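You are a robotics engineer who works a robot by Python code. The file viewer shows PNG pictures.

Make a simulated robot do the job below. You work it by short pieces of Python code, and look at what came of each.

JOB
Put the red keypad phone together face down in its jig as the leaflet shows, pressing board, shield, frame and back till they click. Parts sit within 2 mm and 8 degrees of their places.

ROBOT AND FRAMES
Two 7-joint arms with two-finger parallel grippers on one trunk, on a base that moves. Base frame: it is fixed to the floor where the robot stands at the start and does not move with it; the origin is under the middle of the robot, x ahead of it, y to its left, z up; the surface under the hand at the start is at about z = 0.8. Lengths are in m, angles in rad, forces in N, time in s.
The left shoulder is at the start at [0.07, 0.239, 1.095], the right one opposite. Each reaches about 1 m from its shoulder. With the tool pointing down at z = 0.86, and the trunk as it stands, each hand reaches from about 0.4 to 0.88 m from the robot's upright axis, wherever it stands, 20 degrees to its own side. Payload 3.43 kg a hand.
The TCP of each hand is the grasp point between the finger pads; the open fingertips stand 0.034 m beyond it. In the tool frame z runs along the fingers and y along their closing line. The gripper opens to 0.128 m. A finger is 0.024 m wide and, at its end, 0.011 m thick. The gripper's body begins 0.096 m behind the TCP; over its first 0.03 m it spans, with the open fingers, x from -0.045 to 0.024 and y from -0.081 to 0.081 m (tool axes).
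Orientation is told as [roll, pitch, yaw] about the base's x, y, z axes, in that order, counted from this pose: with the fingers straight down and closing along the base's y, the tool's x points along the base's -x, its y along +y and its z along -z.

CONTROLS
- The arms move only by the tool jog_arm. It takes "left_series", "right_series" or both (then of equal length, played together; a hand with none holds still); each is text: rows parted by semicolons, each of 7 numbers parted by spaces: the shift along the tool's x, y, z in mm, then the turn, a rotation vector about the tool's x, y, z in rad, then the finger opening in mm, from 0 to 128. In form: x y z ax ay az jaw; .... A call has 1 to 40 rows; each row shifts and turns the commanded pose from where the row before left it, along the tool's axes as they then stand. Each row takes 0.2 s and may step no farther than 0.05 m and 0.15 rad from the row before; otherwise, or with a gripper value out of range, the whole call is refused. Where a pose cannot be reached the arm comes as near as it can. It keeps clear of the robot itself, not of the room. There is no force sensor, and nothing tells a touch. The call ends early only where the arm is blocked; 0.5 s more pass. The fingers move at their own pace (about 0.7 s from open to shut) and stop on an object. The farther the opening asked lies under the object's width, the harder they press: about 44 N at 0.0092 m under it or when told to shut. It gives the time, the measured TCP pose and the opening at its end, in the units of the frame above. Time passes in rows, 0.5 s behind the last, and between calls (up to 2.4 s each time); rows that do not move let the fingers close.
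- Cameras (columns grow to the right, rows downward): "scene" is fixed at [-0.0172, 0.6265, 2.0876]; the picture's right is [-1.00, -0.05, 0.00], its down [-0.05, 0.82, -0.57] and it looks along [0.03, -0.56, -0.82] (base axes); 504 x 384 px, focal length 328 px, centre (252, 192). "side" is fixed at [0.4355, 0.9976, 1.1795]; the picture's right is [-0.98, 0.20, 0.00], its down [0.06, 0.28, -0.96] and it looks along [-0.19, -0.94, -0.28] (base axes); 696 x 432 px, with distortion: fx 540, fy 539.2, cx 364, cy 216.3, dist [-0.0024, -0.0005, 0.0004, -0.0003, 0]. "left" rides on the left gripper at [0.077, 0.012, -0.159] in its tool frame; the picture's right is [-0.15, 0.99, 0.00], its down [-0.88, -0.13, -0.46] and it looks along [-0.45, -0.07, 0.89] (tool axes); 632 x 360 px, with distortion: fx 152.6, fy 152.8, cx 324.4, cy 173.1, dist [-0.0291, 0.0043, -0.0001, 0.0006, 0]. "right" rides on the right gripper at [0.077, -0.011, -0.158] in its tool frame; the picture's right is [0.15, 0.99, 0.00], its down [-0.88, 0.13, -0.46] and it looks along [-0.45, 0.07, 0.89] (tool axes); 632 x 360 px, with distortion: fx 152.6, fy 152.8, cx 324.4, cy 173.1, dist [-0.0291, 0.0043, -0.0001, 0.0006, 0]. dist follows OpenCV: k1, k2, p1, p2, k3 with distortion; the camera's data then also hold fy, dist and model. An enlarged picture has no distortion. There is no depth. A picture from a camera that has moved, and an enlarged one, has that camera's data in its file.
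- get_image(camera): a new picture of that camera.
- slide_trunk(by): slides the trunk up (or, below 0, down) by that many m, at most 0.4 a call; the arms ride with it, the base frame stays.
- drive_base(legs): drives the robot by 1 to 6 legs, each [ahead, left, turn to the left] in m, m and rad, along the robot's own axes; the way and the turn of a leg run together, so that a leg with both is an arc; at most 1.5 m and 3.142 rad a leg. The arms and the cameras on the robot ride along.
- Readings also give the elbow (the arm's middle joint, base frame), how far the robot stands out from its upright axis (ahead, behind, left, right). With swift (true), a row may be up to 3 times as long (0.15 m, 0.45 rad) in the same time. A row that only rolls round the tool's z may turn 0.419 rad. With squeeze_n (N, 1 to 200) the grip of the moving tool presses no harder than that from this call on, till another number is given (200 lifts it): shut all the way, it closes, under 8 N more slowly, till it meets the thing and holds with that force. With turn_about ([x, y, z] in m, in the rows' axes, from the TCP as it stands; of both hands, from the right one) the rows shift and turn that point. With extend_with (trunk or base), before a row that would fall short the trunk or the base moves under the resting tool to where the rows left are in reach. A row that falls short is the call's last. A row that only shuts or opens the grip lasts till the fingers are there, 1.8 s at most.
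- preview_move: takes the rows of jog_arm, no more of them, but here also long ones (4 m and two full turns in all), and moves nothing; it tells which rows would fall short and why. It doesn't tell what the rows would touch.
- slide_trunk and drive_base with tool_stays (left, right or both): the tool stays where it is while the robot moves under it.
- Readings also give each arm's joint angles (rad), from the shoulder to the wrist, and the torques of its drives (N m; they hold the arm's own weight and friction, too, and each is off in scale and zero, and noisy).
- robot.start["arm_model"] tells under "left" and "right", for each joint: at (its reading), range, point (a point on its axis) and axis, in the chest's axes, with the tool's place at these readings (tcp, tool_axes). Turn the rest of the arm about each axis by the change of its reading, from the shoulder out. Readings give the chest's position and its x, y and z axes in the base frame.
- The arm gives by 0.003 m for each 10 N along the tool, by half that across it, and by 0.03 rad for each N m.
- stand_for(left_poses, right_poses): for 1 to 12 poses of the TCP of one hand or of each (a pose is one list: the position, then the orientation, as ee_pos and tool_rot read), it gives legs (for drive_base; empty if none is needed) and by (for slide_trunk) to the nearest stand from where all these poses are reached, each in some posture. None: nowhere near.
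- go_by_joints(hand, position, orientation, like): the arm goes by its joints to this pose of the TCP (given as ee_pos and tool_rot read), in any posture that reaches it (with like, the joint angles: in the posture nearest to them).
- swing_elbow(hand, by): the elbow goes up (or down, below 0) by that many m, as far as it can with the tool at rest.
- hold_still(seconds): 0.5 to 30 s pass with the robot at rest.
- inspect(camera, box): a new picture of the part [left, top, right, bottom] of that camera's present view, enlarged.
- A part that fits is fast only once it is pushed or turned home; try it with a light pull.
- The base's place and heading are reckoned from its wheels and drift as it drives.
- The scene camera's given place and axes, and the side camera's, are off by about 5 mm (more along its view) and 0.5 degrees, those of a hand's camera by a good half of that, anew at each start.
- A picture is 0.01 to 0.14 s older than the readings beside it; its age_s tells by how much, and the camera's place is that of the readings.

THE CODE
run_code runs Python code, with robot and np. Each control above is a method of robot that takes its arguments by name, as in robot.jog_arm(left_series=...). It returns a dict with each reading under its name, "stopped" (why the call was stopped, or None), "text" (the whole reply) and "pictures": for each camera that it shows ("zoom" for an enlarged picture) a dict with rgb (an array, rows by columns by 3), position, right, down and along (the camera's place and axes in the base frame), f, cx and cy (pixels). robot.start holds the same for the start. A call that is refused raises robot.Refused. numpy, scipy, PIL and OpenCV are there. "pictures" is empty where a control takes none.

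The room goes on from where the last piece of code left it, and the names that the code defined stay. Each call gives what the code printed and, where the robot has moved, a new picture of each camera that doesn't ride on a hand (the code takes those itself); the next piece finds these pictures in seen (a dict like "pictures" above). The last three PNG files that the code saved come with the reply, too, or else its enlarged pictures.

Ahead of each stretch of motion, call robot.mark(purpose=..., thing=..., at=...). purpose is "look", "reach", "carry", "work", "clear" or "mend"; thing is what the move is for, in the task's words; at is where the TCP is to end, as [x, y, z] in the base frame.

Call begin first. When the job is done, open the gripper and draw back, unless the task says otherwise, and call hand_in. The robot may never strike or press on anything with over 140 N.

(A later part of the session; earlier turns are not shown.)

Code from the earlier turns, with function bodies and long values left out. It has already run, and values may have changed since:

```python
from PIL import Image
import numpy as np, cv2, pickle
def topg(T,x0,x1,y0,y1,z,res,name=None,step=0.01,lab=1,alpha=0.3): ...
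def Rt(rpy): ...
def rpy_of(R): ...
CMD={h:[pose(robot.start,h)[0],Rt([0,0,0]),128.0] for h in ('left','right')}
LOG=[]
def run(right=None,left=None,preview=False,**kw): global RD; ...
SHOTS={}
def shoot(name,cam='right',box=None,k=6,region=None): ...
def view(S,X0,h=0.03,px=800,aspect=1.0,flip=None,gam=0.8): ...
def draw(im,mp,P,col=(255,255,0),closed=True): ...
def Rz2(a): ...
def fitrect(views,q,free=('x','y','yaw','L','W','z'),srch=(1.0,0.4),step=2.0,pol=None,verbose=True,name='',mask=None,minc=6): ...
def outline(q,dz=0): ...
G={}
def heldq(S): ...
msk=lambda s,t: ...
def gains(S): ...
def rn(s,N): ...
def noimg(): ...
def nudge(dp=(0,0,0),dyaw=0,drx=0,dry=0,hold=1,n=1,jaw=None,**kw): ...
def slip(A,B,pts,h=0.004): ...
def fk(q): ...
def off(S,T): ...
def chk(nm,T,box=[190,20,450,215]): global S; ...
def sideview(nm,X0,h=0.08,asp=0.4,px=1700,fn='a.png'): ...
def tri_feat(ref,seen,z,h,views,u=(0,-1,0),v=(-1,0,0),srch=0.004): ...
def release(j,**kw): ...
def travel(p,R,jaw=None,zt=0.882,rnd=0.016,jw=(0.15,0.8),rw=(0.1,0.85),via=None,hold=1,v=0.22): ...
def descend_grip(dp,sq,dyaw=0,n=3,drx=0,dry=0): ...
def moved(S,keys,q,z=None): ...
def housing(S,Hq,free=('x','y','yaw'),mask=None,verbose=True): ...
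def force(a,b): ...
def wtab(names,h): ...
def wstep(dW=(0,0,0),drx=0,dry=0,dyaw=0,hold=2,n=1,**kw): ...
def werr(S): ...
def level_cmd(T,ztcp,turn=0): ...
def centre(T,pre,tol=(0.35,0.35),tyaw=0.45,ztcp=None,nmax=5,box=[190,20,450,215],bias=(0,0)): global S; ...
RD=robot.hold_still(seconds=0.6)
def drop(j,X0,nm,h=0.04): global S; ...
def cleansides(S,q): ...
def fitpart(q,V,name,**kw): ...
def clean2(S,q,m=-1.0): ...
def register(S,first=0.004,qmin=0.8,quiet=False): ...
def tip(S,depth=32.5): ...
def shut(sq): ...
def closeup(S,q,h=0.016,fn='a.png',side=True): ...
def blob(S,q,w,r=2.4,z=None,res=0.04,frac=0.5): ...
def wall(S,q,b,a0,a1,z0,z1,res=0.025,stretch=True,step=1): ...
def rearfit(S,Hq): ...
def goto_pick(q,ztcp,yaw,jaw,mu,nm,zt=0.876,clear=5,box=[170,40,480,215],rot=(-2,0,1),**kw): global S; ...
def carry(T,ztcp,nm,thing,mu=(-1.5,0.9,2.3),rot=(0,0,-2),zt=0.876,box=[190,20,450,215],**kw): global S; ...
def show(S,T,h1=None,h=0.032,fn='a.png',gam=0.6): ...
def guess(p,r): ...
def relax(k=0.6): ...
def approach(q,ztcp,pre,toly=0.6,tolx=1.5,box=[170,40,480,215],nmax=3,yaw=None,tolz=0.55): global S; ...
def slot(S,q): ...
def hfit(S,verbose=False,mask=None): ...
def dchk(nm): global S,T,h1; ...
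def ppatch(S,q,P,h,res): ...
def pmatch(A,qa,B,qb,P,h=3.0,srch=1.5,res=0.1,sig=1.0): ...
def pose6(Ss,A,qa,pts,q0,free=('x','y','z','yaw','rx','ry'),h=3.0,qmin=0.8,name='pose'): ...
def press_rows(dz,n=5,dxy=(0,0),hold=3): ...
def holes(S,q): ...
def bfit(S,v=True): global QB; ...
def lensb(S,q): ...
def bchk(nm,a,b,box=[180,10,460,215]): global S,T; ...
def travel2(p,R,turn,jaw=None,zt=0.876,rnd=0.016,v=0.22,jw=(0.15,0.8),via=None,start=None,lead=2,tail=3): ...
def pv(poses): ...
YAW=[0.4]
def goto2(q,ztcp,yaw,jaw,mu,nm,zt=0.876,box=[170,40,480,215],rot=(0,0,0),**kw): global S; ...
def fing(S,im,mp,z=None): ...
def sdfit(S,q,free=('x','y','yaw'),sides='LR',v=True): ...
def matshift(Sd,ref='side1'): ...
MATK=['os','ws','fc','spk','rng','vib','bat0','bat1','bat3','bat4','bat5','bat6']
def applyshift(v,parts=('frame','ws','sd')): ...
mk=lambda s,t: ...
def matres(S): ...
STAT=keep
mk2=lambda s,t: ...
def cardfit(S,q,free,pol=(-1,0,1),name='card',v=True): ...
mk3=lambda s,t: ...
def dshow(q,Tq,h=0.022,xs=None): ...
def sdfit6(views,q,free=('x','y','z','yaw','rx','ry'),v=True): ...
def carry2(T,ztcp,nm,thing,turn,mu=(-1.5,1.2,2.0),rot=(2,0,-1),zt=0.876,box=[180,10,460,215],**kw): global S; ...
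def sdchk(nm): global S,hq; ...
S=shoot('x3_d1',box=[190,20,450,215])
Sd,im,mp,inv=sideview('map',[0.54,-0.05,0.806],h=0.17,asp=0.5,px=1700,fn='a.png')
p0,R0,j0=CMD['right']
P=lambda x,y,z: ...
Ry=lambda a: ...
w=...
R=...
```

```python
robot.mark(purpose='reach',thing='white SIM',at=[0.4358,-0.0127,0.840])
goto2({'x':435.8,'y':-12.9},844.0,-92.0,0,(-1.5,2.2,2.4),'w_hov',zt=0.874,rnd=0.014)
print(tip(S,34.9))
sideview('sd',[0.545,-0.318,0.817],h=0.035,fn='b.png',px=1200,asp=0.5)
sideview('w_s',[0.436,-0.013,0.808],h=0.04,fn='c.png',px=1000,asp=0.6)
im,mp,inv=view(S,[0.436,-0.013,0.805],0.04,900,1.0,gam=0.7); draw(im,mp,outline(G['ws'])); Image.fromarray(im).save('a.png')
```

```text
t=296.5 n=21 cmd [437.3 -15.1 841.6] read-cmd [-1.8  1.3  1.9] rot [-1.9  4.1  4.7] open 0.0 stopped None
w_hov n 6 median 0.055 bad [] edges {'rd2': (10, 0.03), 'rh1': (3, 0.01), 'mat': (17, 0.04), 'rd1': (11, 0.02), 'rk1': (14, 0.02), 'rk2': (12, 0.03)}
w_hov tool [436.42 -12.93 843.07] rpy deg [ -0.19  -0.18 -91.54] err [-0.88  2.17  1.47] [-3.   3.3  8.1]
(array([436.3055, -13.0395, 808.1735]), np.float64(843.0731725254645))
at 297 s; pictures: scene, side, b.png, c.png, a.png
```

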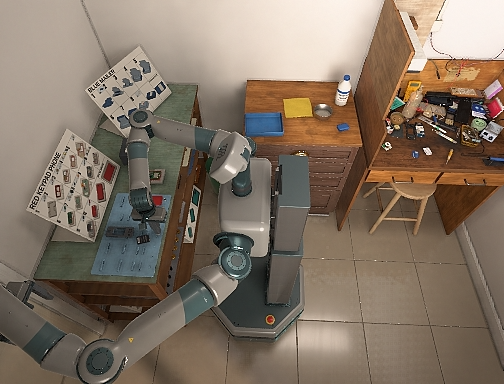

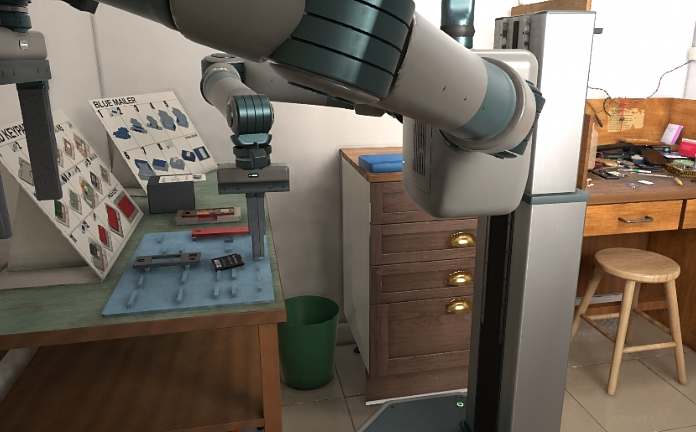

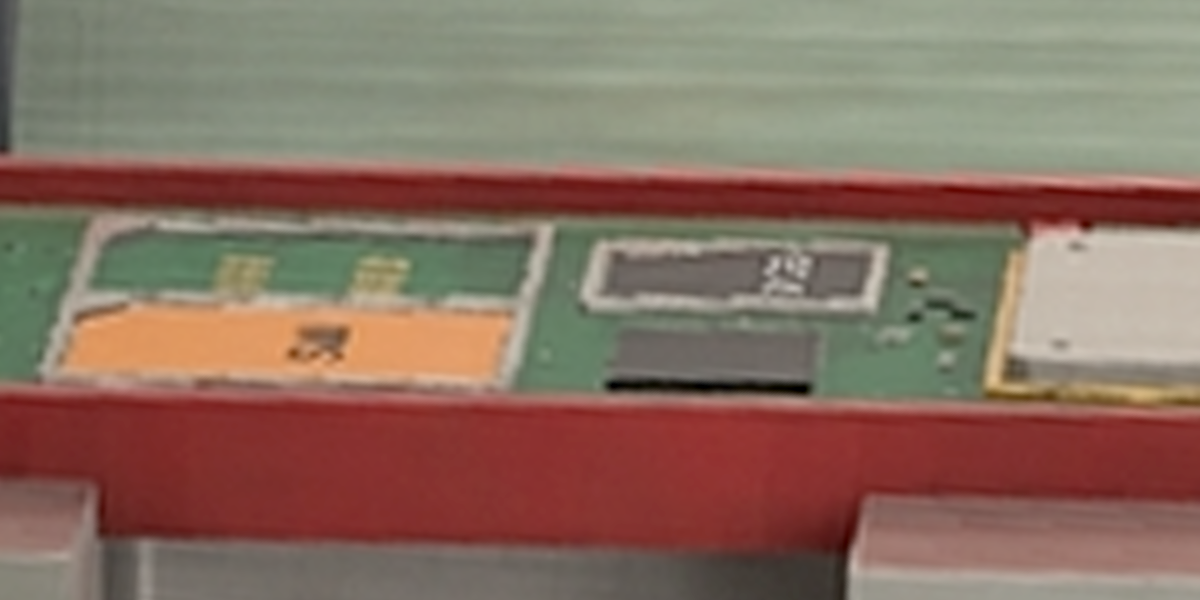

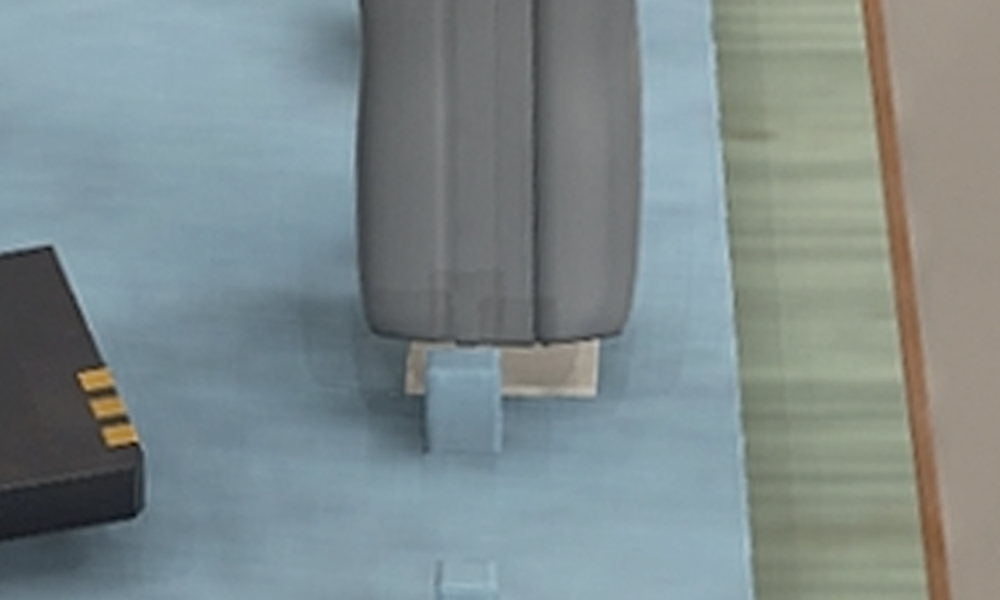

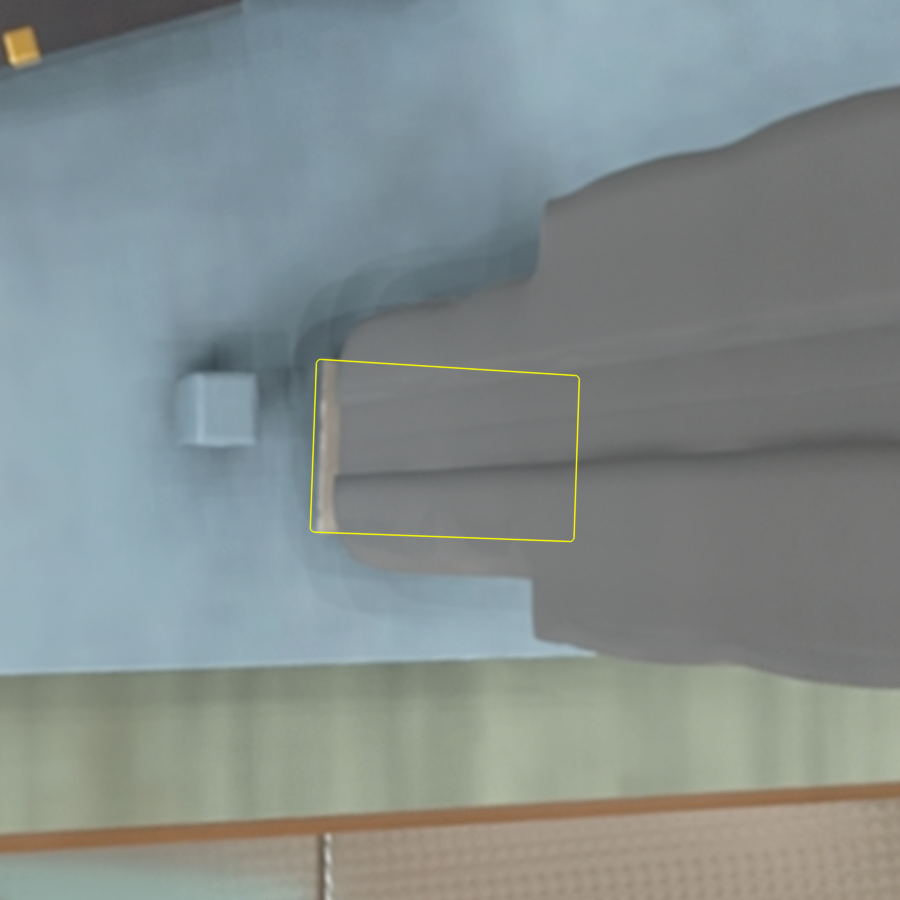

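```python
robot.mark(purpose='work',thing='white SIM',at=[0.4235,-0.013,0.840])
RD0=RD
p,R,j=CMD['right']; z=837.1/1000
p1=np.array([p[0]-0.0004,p[1],z])
w=[(np.array([p1[0],p[1],(p[2]+z)/2]),R,0),(p1,R,0),(p1,R,0)]
n=13; u=np.arange(1,n+1)/n; a=0.6*u+0.4*(0.5-0.5*np.cos(np.pi*u))
print(np.diff(np.r_[0,a]).max()*np.radians(92.4))
n=14; u=np.arange(1,n+1)/n; a=0.6*u+0.4*(0.5-0.5*np.cos(np.pi*u))
for x in a: w.append((p1+np.array([-0.0125*x,0,0]),Rz2(np.radians(92.4*x))@R,0))
w+=[w[-1]]*3
run(right=w); YAW[0]=0.4
S=shoot('w_d1'); register(S,0.004); print(tip(S,34.9)); print(force(RD0,RD))
sideview('w_s',[0.425,-0.013,0.808],h=0.04,fn='c.png',px=1000,asp=0.6)
im,mp,inv=view(S,[0.423,-0.013,0.805],0.04,900,1.0,gam=0.7); Image.fromarray(im).save('a.png')
```

```text
0.1521866210906714
t=300.6 n=20 cmd [424.4 -15.1 837.1] read-cmd [-1.6  2.3  2.6] rot [-1. -3.  3.] open 0.0 stopped None
w_d1 n 7 median 0.061 bad ['t7', 'rng'] edges {'pw': (5, 0.05), 'rk2': (11, 0.05), 'mat': (9, 0.03)}
w_d1 tool [424.36 -12.67 839.11] rpy deg [-0.26  0.05  0.27] err [-0.04  2.43  2.01] [-4.5  0.9 -2.2]
(array([424.3318, -12.8287, 804.2062]), np.float64(839.1058509997057))
[1.6 0.5 4.3]
at 311 s; pictures: scene, side, c.png, a.png
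```

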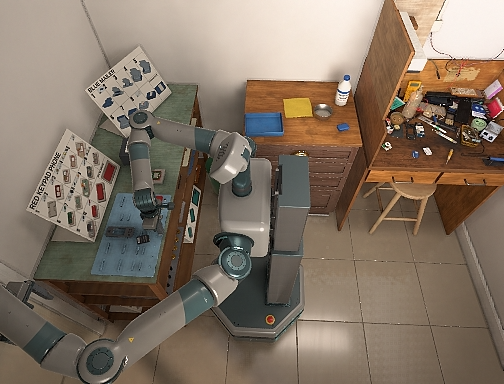

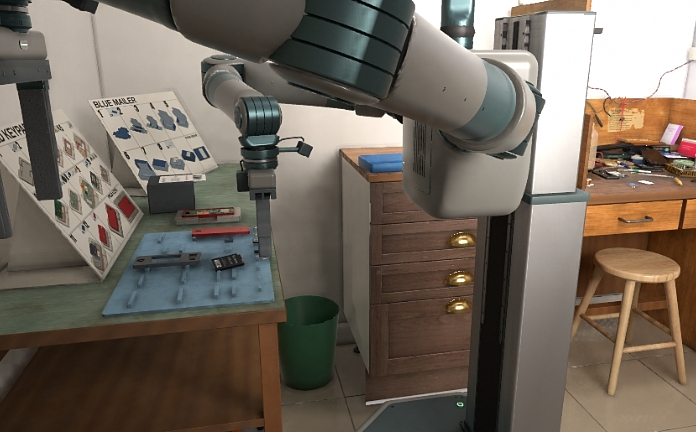

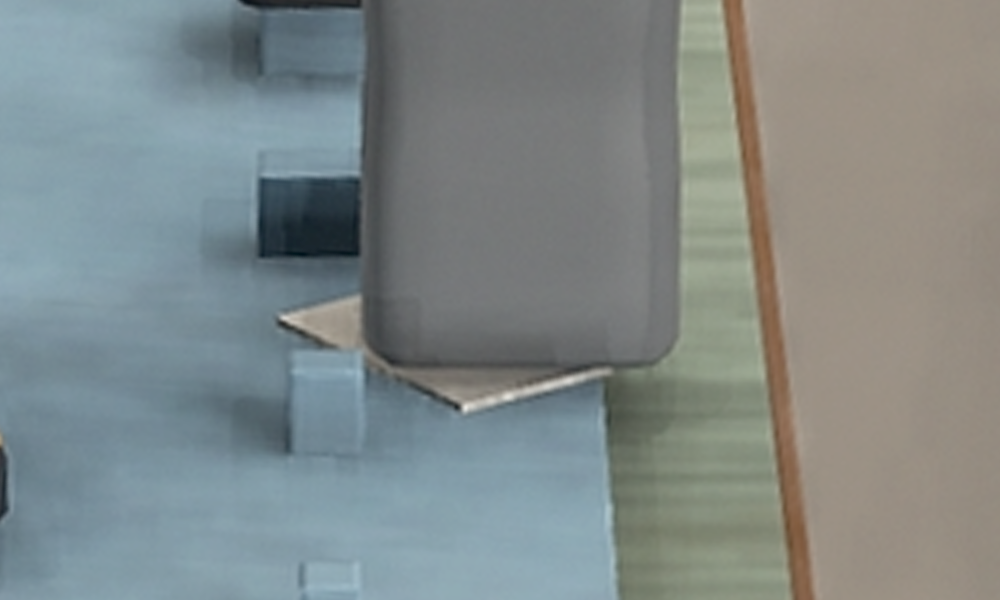

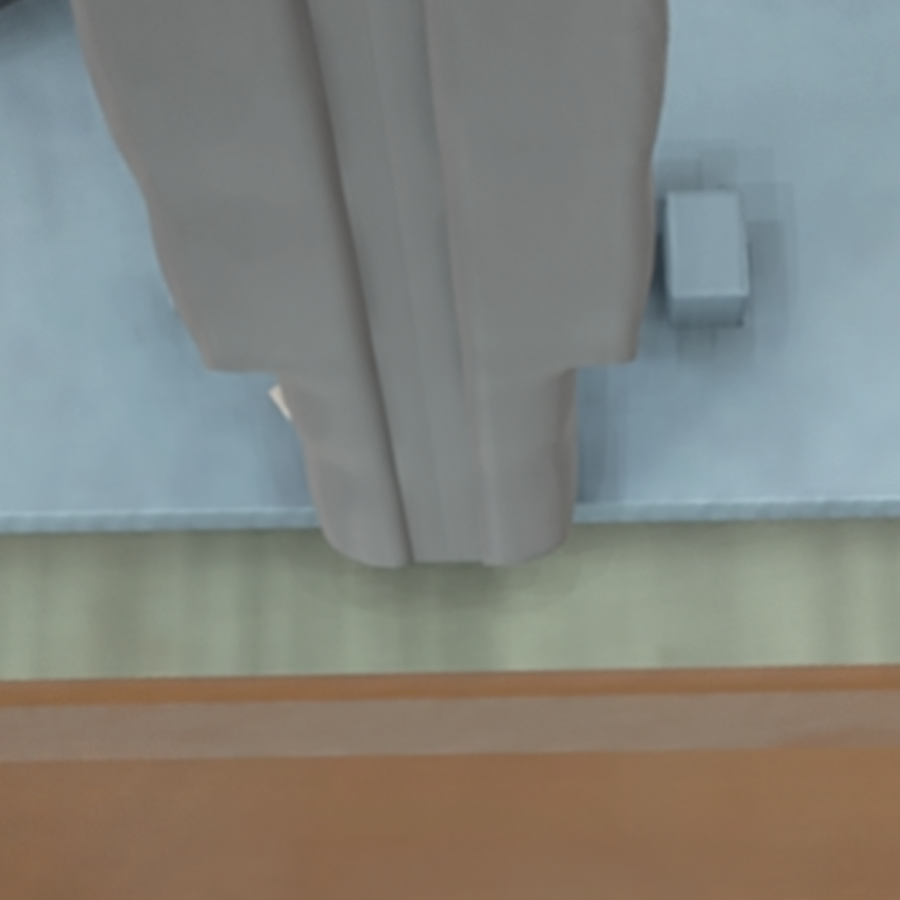

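```python
Sd,im,mp,inv=sideview('w_s',[0.425,-0.013,0.808],h=0.04,fn='c.png',px=1000,asp=0.6)
def onplane(Sx,n,z):
    r=Sx.ray(np.atleast_2d(n)); t=(z/1000-Sx.t[2])/r[:,2]; return (Sx.t+r*t[:,None])*1000
C=onplane(Sd,inv(np.array([[277,318],[462,406],[612,368]],float)),805.15); print(C, np.linalg.norm(C[0]-C[1]), np.linalg.norm(C[2]-C[1]))
d=C[0]-C[1]; ya=np.degrees(np.arctan2(d[1],d[0])); print(ya)
e=d/np.linalg.norm(d); nrm=np.array([e[1],-e[0],0]); c=(C[0]+C[1])/2+nrm*7.5
qw=dict(G['ws'],x=c[0],y=c[1],yaw=ya); print(qw)
draw(im,mp,outline(qw)); Image.fromarray(im).save('c.png')
im,mp,inv2=view(S,[0.423,-0.013,0.805],0.04,900,1.0,gam=0.7); draw(im,mp,outline(qw)); Image.fromarray(im).save('a.png')
print(RD['t'], robot.get_image(camera='side')['t'] if 't' in robot.get_image(camera='side') else '')
```

```text
[[442.8715 -16.7536 805.15  ]
 [428.1806   3.4374 805.15  ]
 [416.1816  -4.9926 805.15  ]] 24.969915581367886 14.66423155566364
-53.9603401809764
{'x': np.float64(429.46149395459963), 'y': np.float64(-11.070695968363125), 'yaw': np.float64(-53.9603401809764), 'L': 25.024766705023723, 'W': 15.05079063231949, 'r': 0.4, 'z': 805.1482676355827}
300.6
at 317 s; pictures: c.png, a.png
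```

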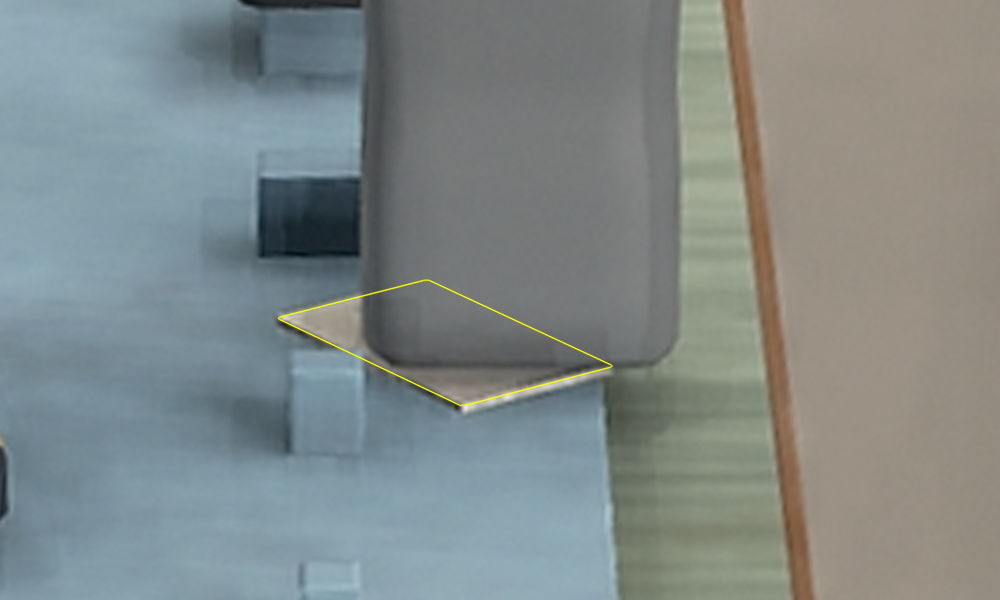

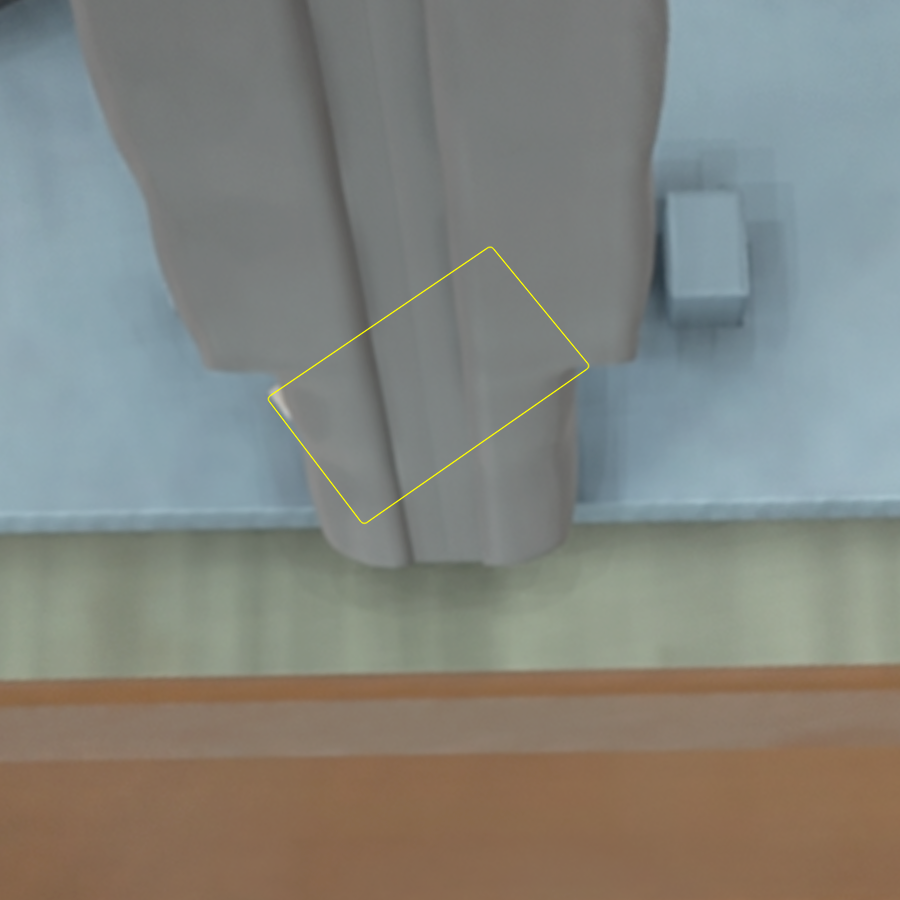

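```python
Sd,im,mp,inv=sideview('w_s',[0.425,-0.008,0.806],h=0.02,fn='c.png',px=1400,asp=0.5)
draw(im,mp,outline(qw))
for zz,col in((805.15,(255,0,0)),(804.25,(0,0,255))):
    draw(im,mp,np.array([[413,-3.5,zz],[436,-3.5,zz]])/1000,col)
Image.fromarray(im).save('c.png')
Sx=SHOTS['fprof']; im,mp,inv=view(Sx,[0.529,-0.312,0.821],0.02,1400,0.5)
c,z=tip(SHOTS['x2_h1'],34.9); print(c,z)
draw(im,mp,np.array([[c[0]-12,c[1]+4.65+9.3,c[2]],[c[0]+12,c[1]+4.65+9.3,c[2]]])/1000,(255,0,0)); Image.fromarray(im).save('b.png')
print(RD['right_ee_pos'], SHOTS['w_hov'].rd['right_ee_pos'] if hasattr(SHOTS['w_hov'],'rd') else '')
```

```text
[ 529.3245 -321.7727  819.9508] 854.8502487252252
[0.4228, -0.0128, 0.8397] [0.4355, -0.0138, 0.8435]
at 320 s; pictures: c.png, b.png
```

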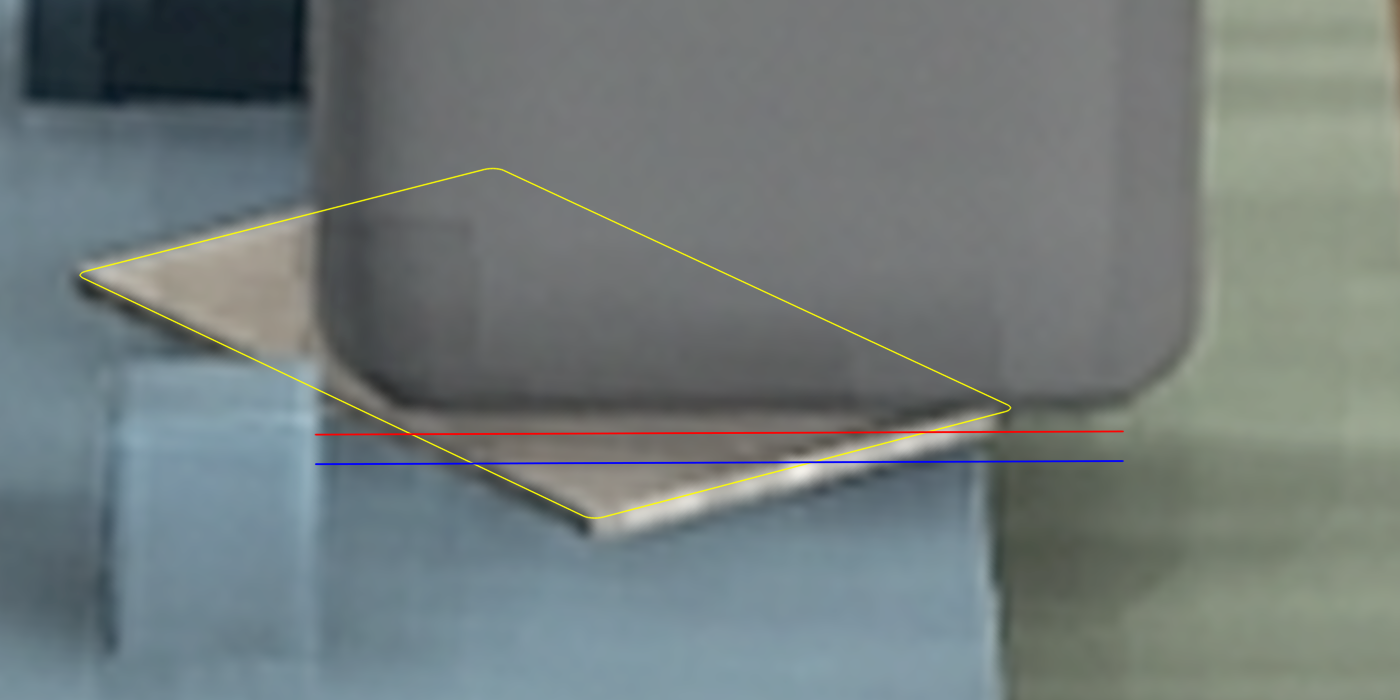

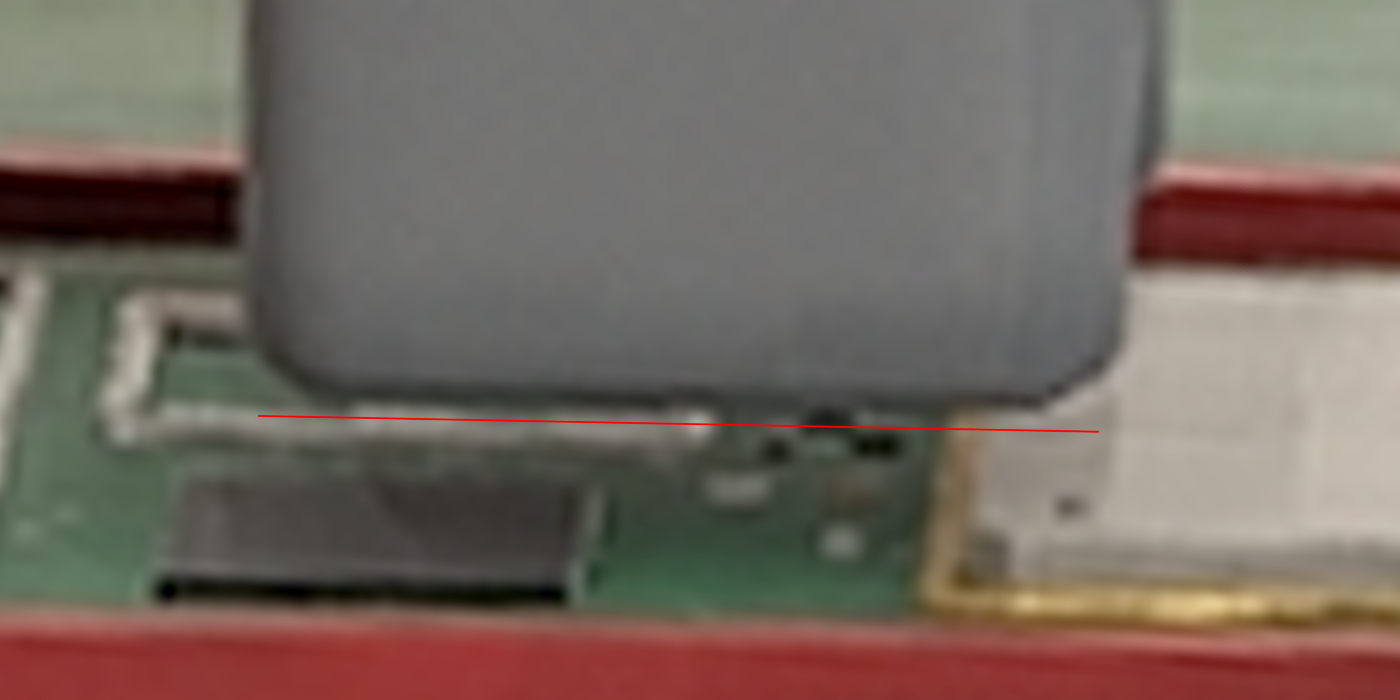

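```python
def spin(c_rel,ang,d,dz=0,n=None,hold=3,pre=1):
    """turn the hand about a point c_rel (mm from the tool) while shifting it by d"""
    p,R,j=CMD['right']; p1=p+[0,0,dz/1000]; c=p1+np.array([c_rel[0],c_rel[1],0])/1000
    w=[(p1,R,j)]*pre if dz else []
    n=n or max(3,int(np.ceil(abs(np.radians(ang))*1.25/0.145))); u=np.arange(1,n+1)/n; a=0.6*u+0.4*(0.5-0.5*np.cos(np.pi*u))
    for x in a:
        Q=Rz2(np.radians(ang*x)); w.append((c+Q@(p1-c)+np.array([d[0],d[1],0])*x/1000,Q@R,j))
    run(right=w+[w[-1]]*hold); YAW[0]+=ang
RD0=RD
spin((6.0,1.7),54,(-4,0),dz=-1.3,pre=2)
print(force(RD0,RD))
Sd,im,mp,inv=sideview('w_s',[0.425,-0.013,0.808],h=0.03,fn='c.png',px=1200,asp=0.6)
```

```text
t=325.7 n=14 cmd [424.25 -19.25 835.8 ] read-cmd [-1.75  1.65  4.1 ] rot [ 0.2 -1.4 -1.5] open 0.0 stopped None
[-1.4 -1.6  3.2]
at 327 s; pictures: scene, side, c.png
```

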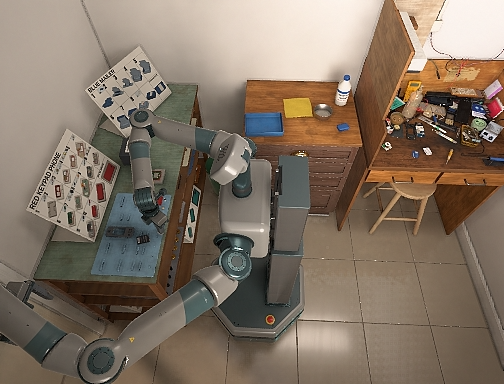

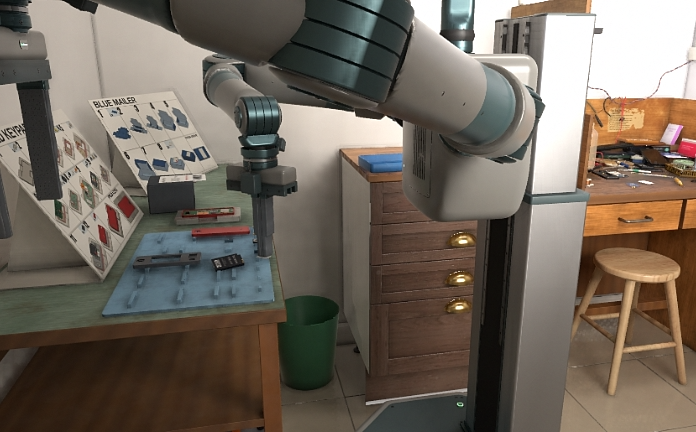

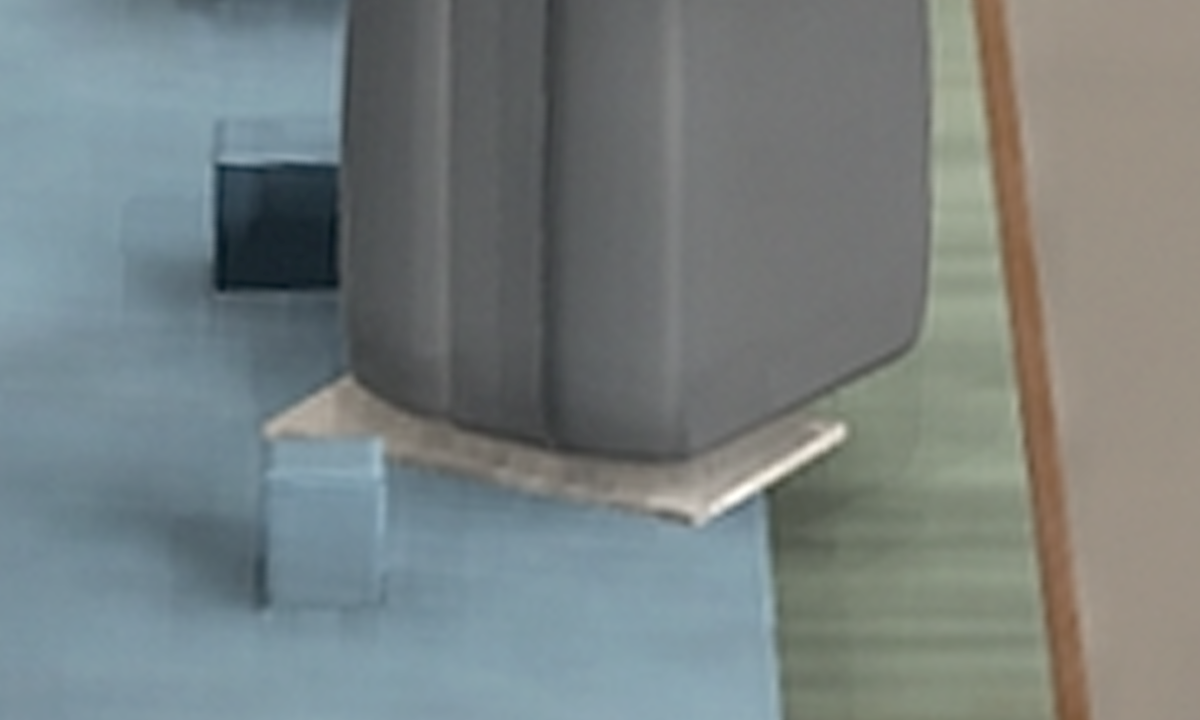

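```python
def from3(Sd,inv,pts):
    C=onplane(Sd,inv(np.array(pts,float)),805.15); print(C.round(1), np.linalg.norm(C[0]-C[1]).round(1), np.linalg.norm(C[2]-C[1]).round(1))
    d=C[0]-C[1]; ya=np.degrees(np.arctan2(d[1],d[0])); e=d/np.linalg.norm(d); nrm=np.array([e[1],-e[0],0]); c=(C[0]+C[1])/2+nrm*7.5
    return dict(G['ws'],x=c[0],y=c[1],yaw=ya)
qw=from3(Sd,inv,[[260,430],[698,516],[848,422]]); print(qw)
draw(im,mp,outline(qw)); Image.fromarray(im).save('c.png')
```

```text
[[442.  -10.8 805.2]
 [420.3   1.6 805.2]
 [412.6 -11.6 805.2]] 25.0 15.3
{'x': np.float64(427.43262707455295), 'y': np.float64(-11.10191457130523), 'yaw': np.float64(-29.820326863501627), 'L': 25.024766705023723, 'W': 15.05079063231949, 'r': 0.4, 'z': 805.1482676355827}
at 327 s; pictures: c.png
```

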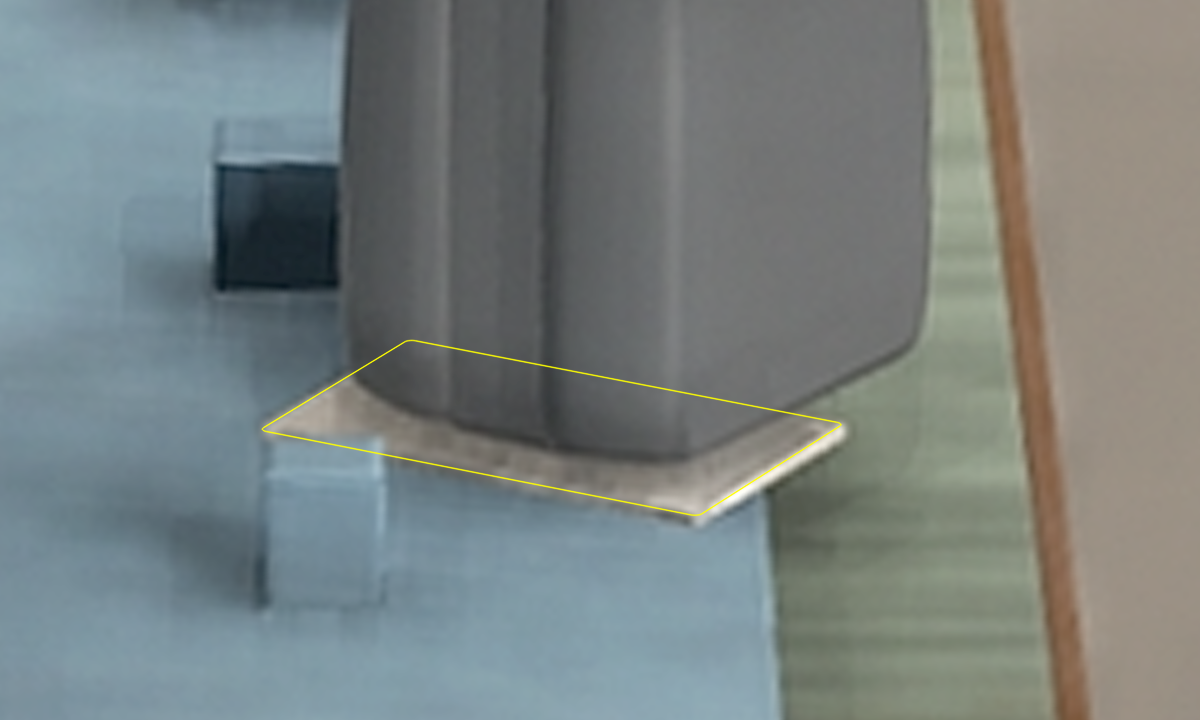

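```python
p,R,j=CMD['right']
up=np.array([p[0],p[1],0.8415]); st=np.array([0.4326,-0.0135,0.8415])
w=[(np.array([p[0],p[1],0.8395]),R,0),(up,R,0),((up+st)/2,R,0),(st,R,0)]
tot=-(YAW[0]+66); n=6; a=np.array([0.12,0.31,0.5,0.69,0.88,1.0])
for x in a: w.append((st,Rz2(np.radians(tot*x))@R,0))
R1=w[-1][1]; dn=np.array([st[0],st[1],0.8358])
w+=[(np.array([st[0],st[1],0.8385]),R1,0),(dn,R1,0),(dn,R1,0)]
n=10; u=np.arange(1,n+1)/n; a=0.6*u+0.4*(0.5-0.5*np.cos(np.pi*u))
for x in a: w.append((dn+np.array([-0.012*x,0,0]),Rz2(np.radians(60*x))@R1,0))
w+=[w[-1]]*3
print(run(right=w,preview=True))
run(right=w); YAW[0]=-6
Sd,im,mp,inv=sideview('w_s',[0.425,-0.013,0.808],h=0.03,fn='c.png',px=1200,asp=0.6)
```

```text
every row is in reach
t=335.8 n=26 cmd [420.6 -13.5 835.8] read-cmd [-1.2  2.4  4. ] rot [ 2.6 -4.3  0.7] open 0.0 stopped None
at 337 s; pictures: scene, side, c.png
```

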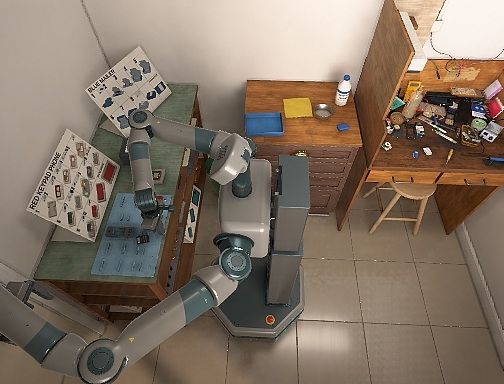

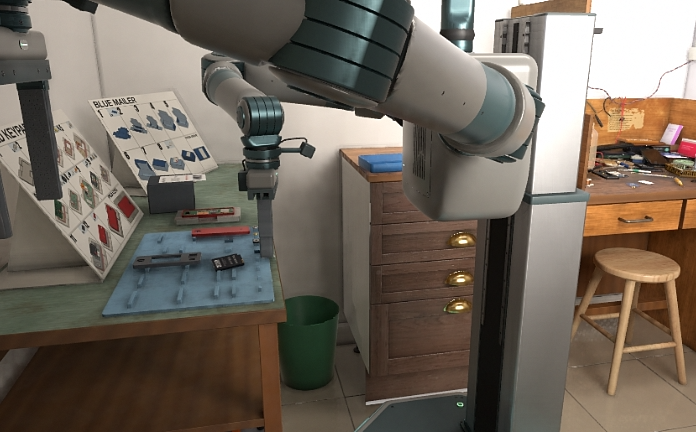

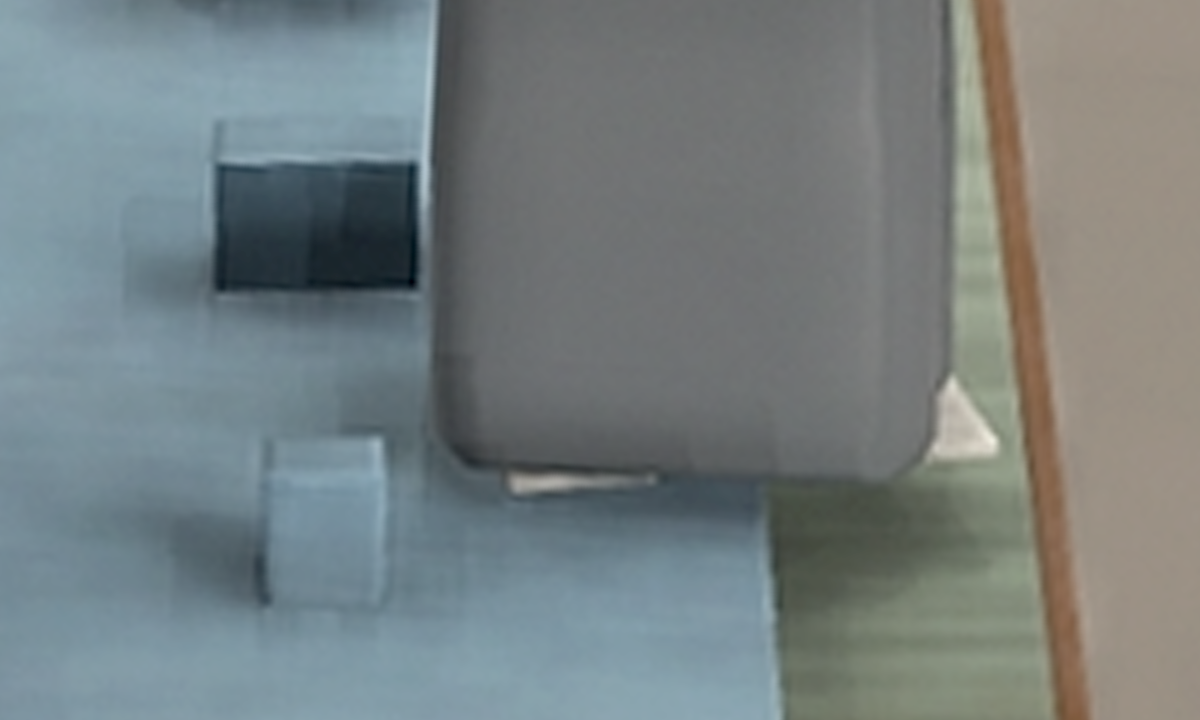

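```python
C=onplane(Sd,inv(np.array([[508,484],[1002,445],[950,372]],float)),805.15); print(C.round(1), np.linalg.norm(C[0]-C[1]))
qw=from3(Sd,inv,[[508,484],[1002,445],[950,372]]); print(qw)
draw(im,mp,outline(qw)); Image.fromarray(im).save('c.png')
S=shoot('w_d3'); register(S,0.004); print(tip(S,34.9))
im,mp,inv2=view(S,[0.418,-0.013,0.805],0.03,1000,1.0,gam=0.7); draw(im,mp,outline(qw)); draw(im,mp,outline(STAT['mat']['q']),(255,0,0)); Image.fromarray(im).save('a.png')
```

```text
[[429.7  -3.  805.2]
 [405.   -8.3 805.2]
 [407.3 -18.8 805.2]] 25.218620593977526
[[429.7  -3.  805.2]
 [405.   -8.3 805.2]
 [407.3 -18.8 805.2]] 25.2 10.8
{'x': np.float64(418.9099940369881), 'y': np.float64(-12.95720104353343), 'yaw': np.float64(12.05698646713096), 'L': 25.024766705023723, 'W': 15.05079063231949, 'r': 0.4, 'z': 805.1482676355827}
w_d3 n 8 median 0.092 bad ['t7', 'rng'] edges {'pw': (5, 0.09), 'rk2': (11, 0.08), 'mat': (7, 0.13)}
w_d3 tool [421.03 -11.33 838.58] rpy deg [-0.26 -0.08 -6.36] err [0.43 2.17 2.78] [-4.7 -0.9 -6.3]
(array([421.0629, -11.5005, 803.6813]), np.float64(838.5809314707864))
at 348 s; pictures: c.png, a.png
```

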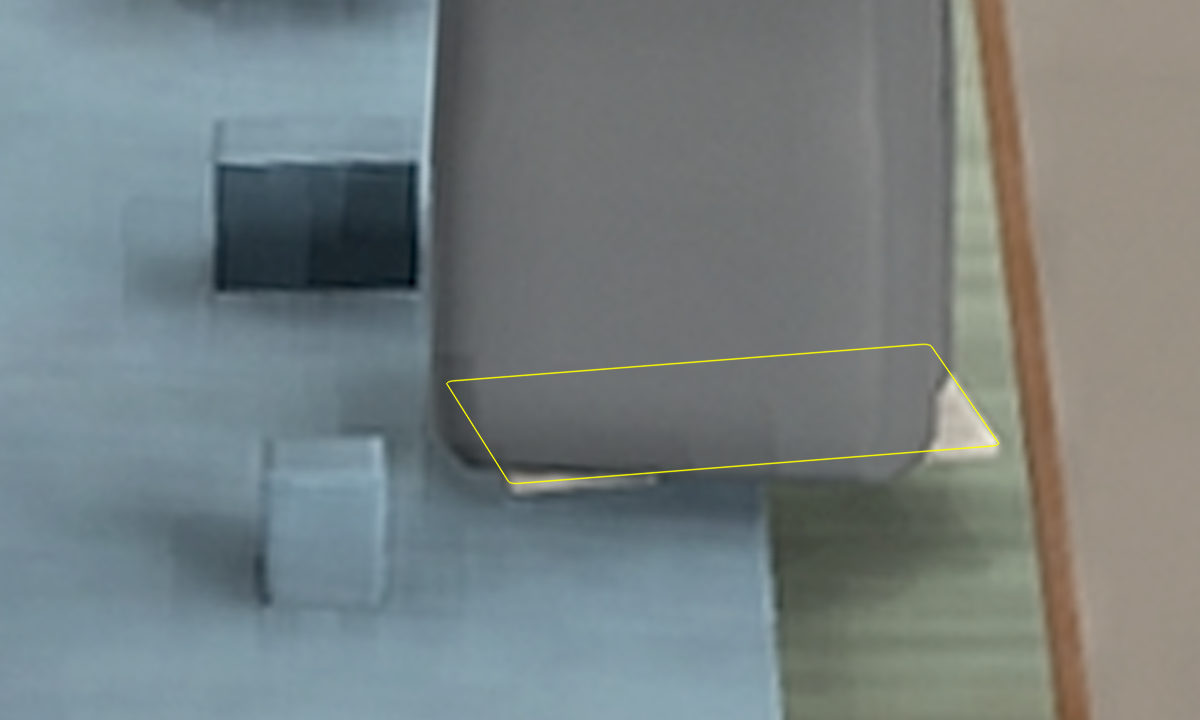

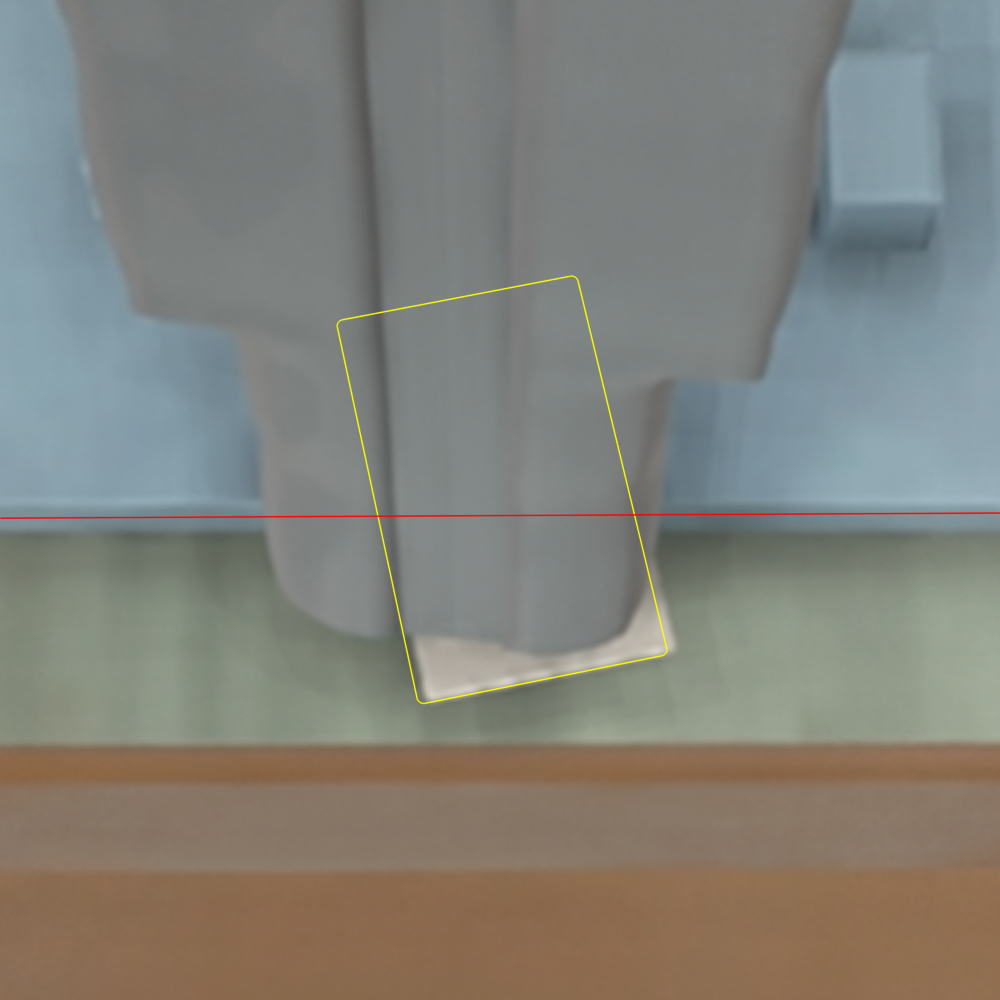

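```python
spin((-1.5,-1.0),-14,(2.8,0))
Sd,im,mp,inv=sideview('w_s',[0.425,-0.013,0.808],h=0.03,fn='c.png',px=1200,asp=0.6)
S=shoot('w_d4'); register(S,0.004); print(tip(S,34.9))
q4=fitrect([(S,'B')],dict(qw,x=420.6,yaw=3),free=('x','yaw'),step=0.6,srch=(2.0,0.5),minc=3,name='sim',mask=lambda s,t:abs(t)<6)
im,mp,inv2=view(S,[0.418,-0.013,0.805],0.03,1000,1.0,gam=0.7); draw(im,mp,outline(q4)); draw(im,mp,outline(STAT['mat']['q']),(255,0,0)); Image.fromarray(im).save('a.png')
```

```text
t=352.0 n=6 cmd [423.6  -13.89 835.8 ] read-cmd [-3.1   2.39  4.3 ] rot [-2.7  4.2  5.1] open 0.0 stopped None
w_d4 n 12 median 0.130 bad ['t7', 'spk', 'bat0', 'bat6'] edges {'pw': (3, 0.08), 'rk1': (11, 0.04), 'rk2': (11, 0.12), 'mat': (2, 0.24)}
w_d4 tool [422.76 -11.73 839.19] rpy deg [ -0.2   -0.18 -20.03] err [-0.84  2.16  3.39] [-4.3 -1.8 -0.6]
(array([422.8221, -11.8842, 804.2892]), np.float64(839.1888186644727))
sim x=420.50 y=-12.96 yaw=-0.62 L=25.02 W=15.05 r=0.40 z=805.15  | w_d4 B21:+0.00
at 362 s; pictures: scene, side, c.png, a.png
```

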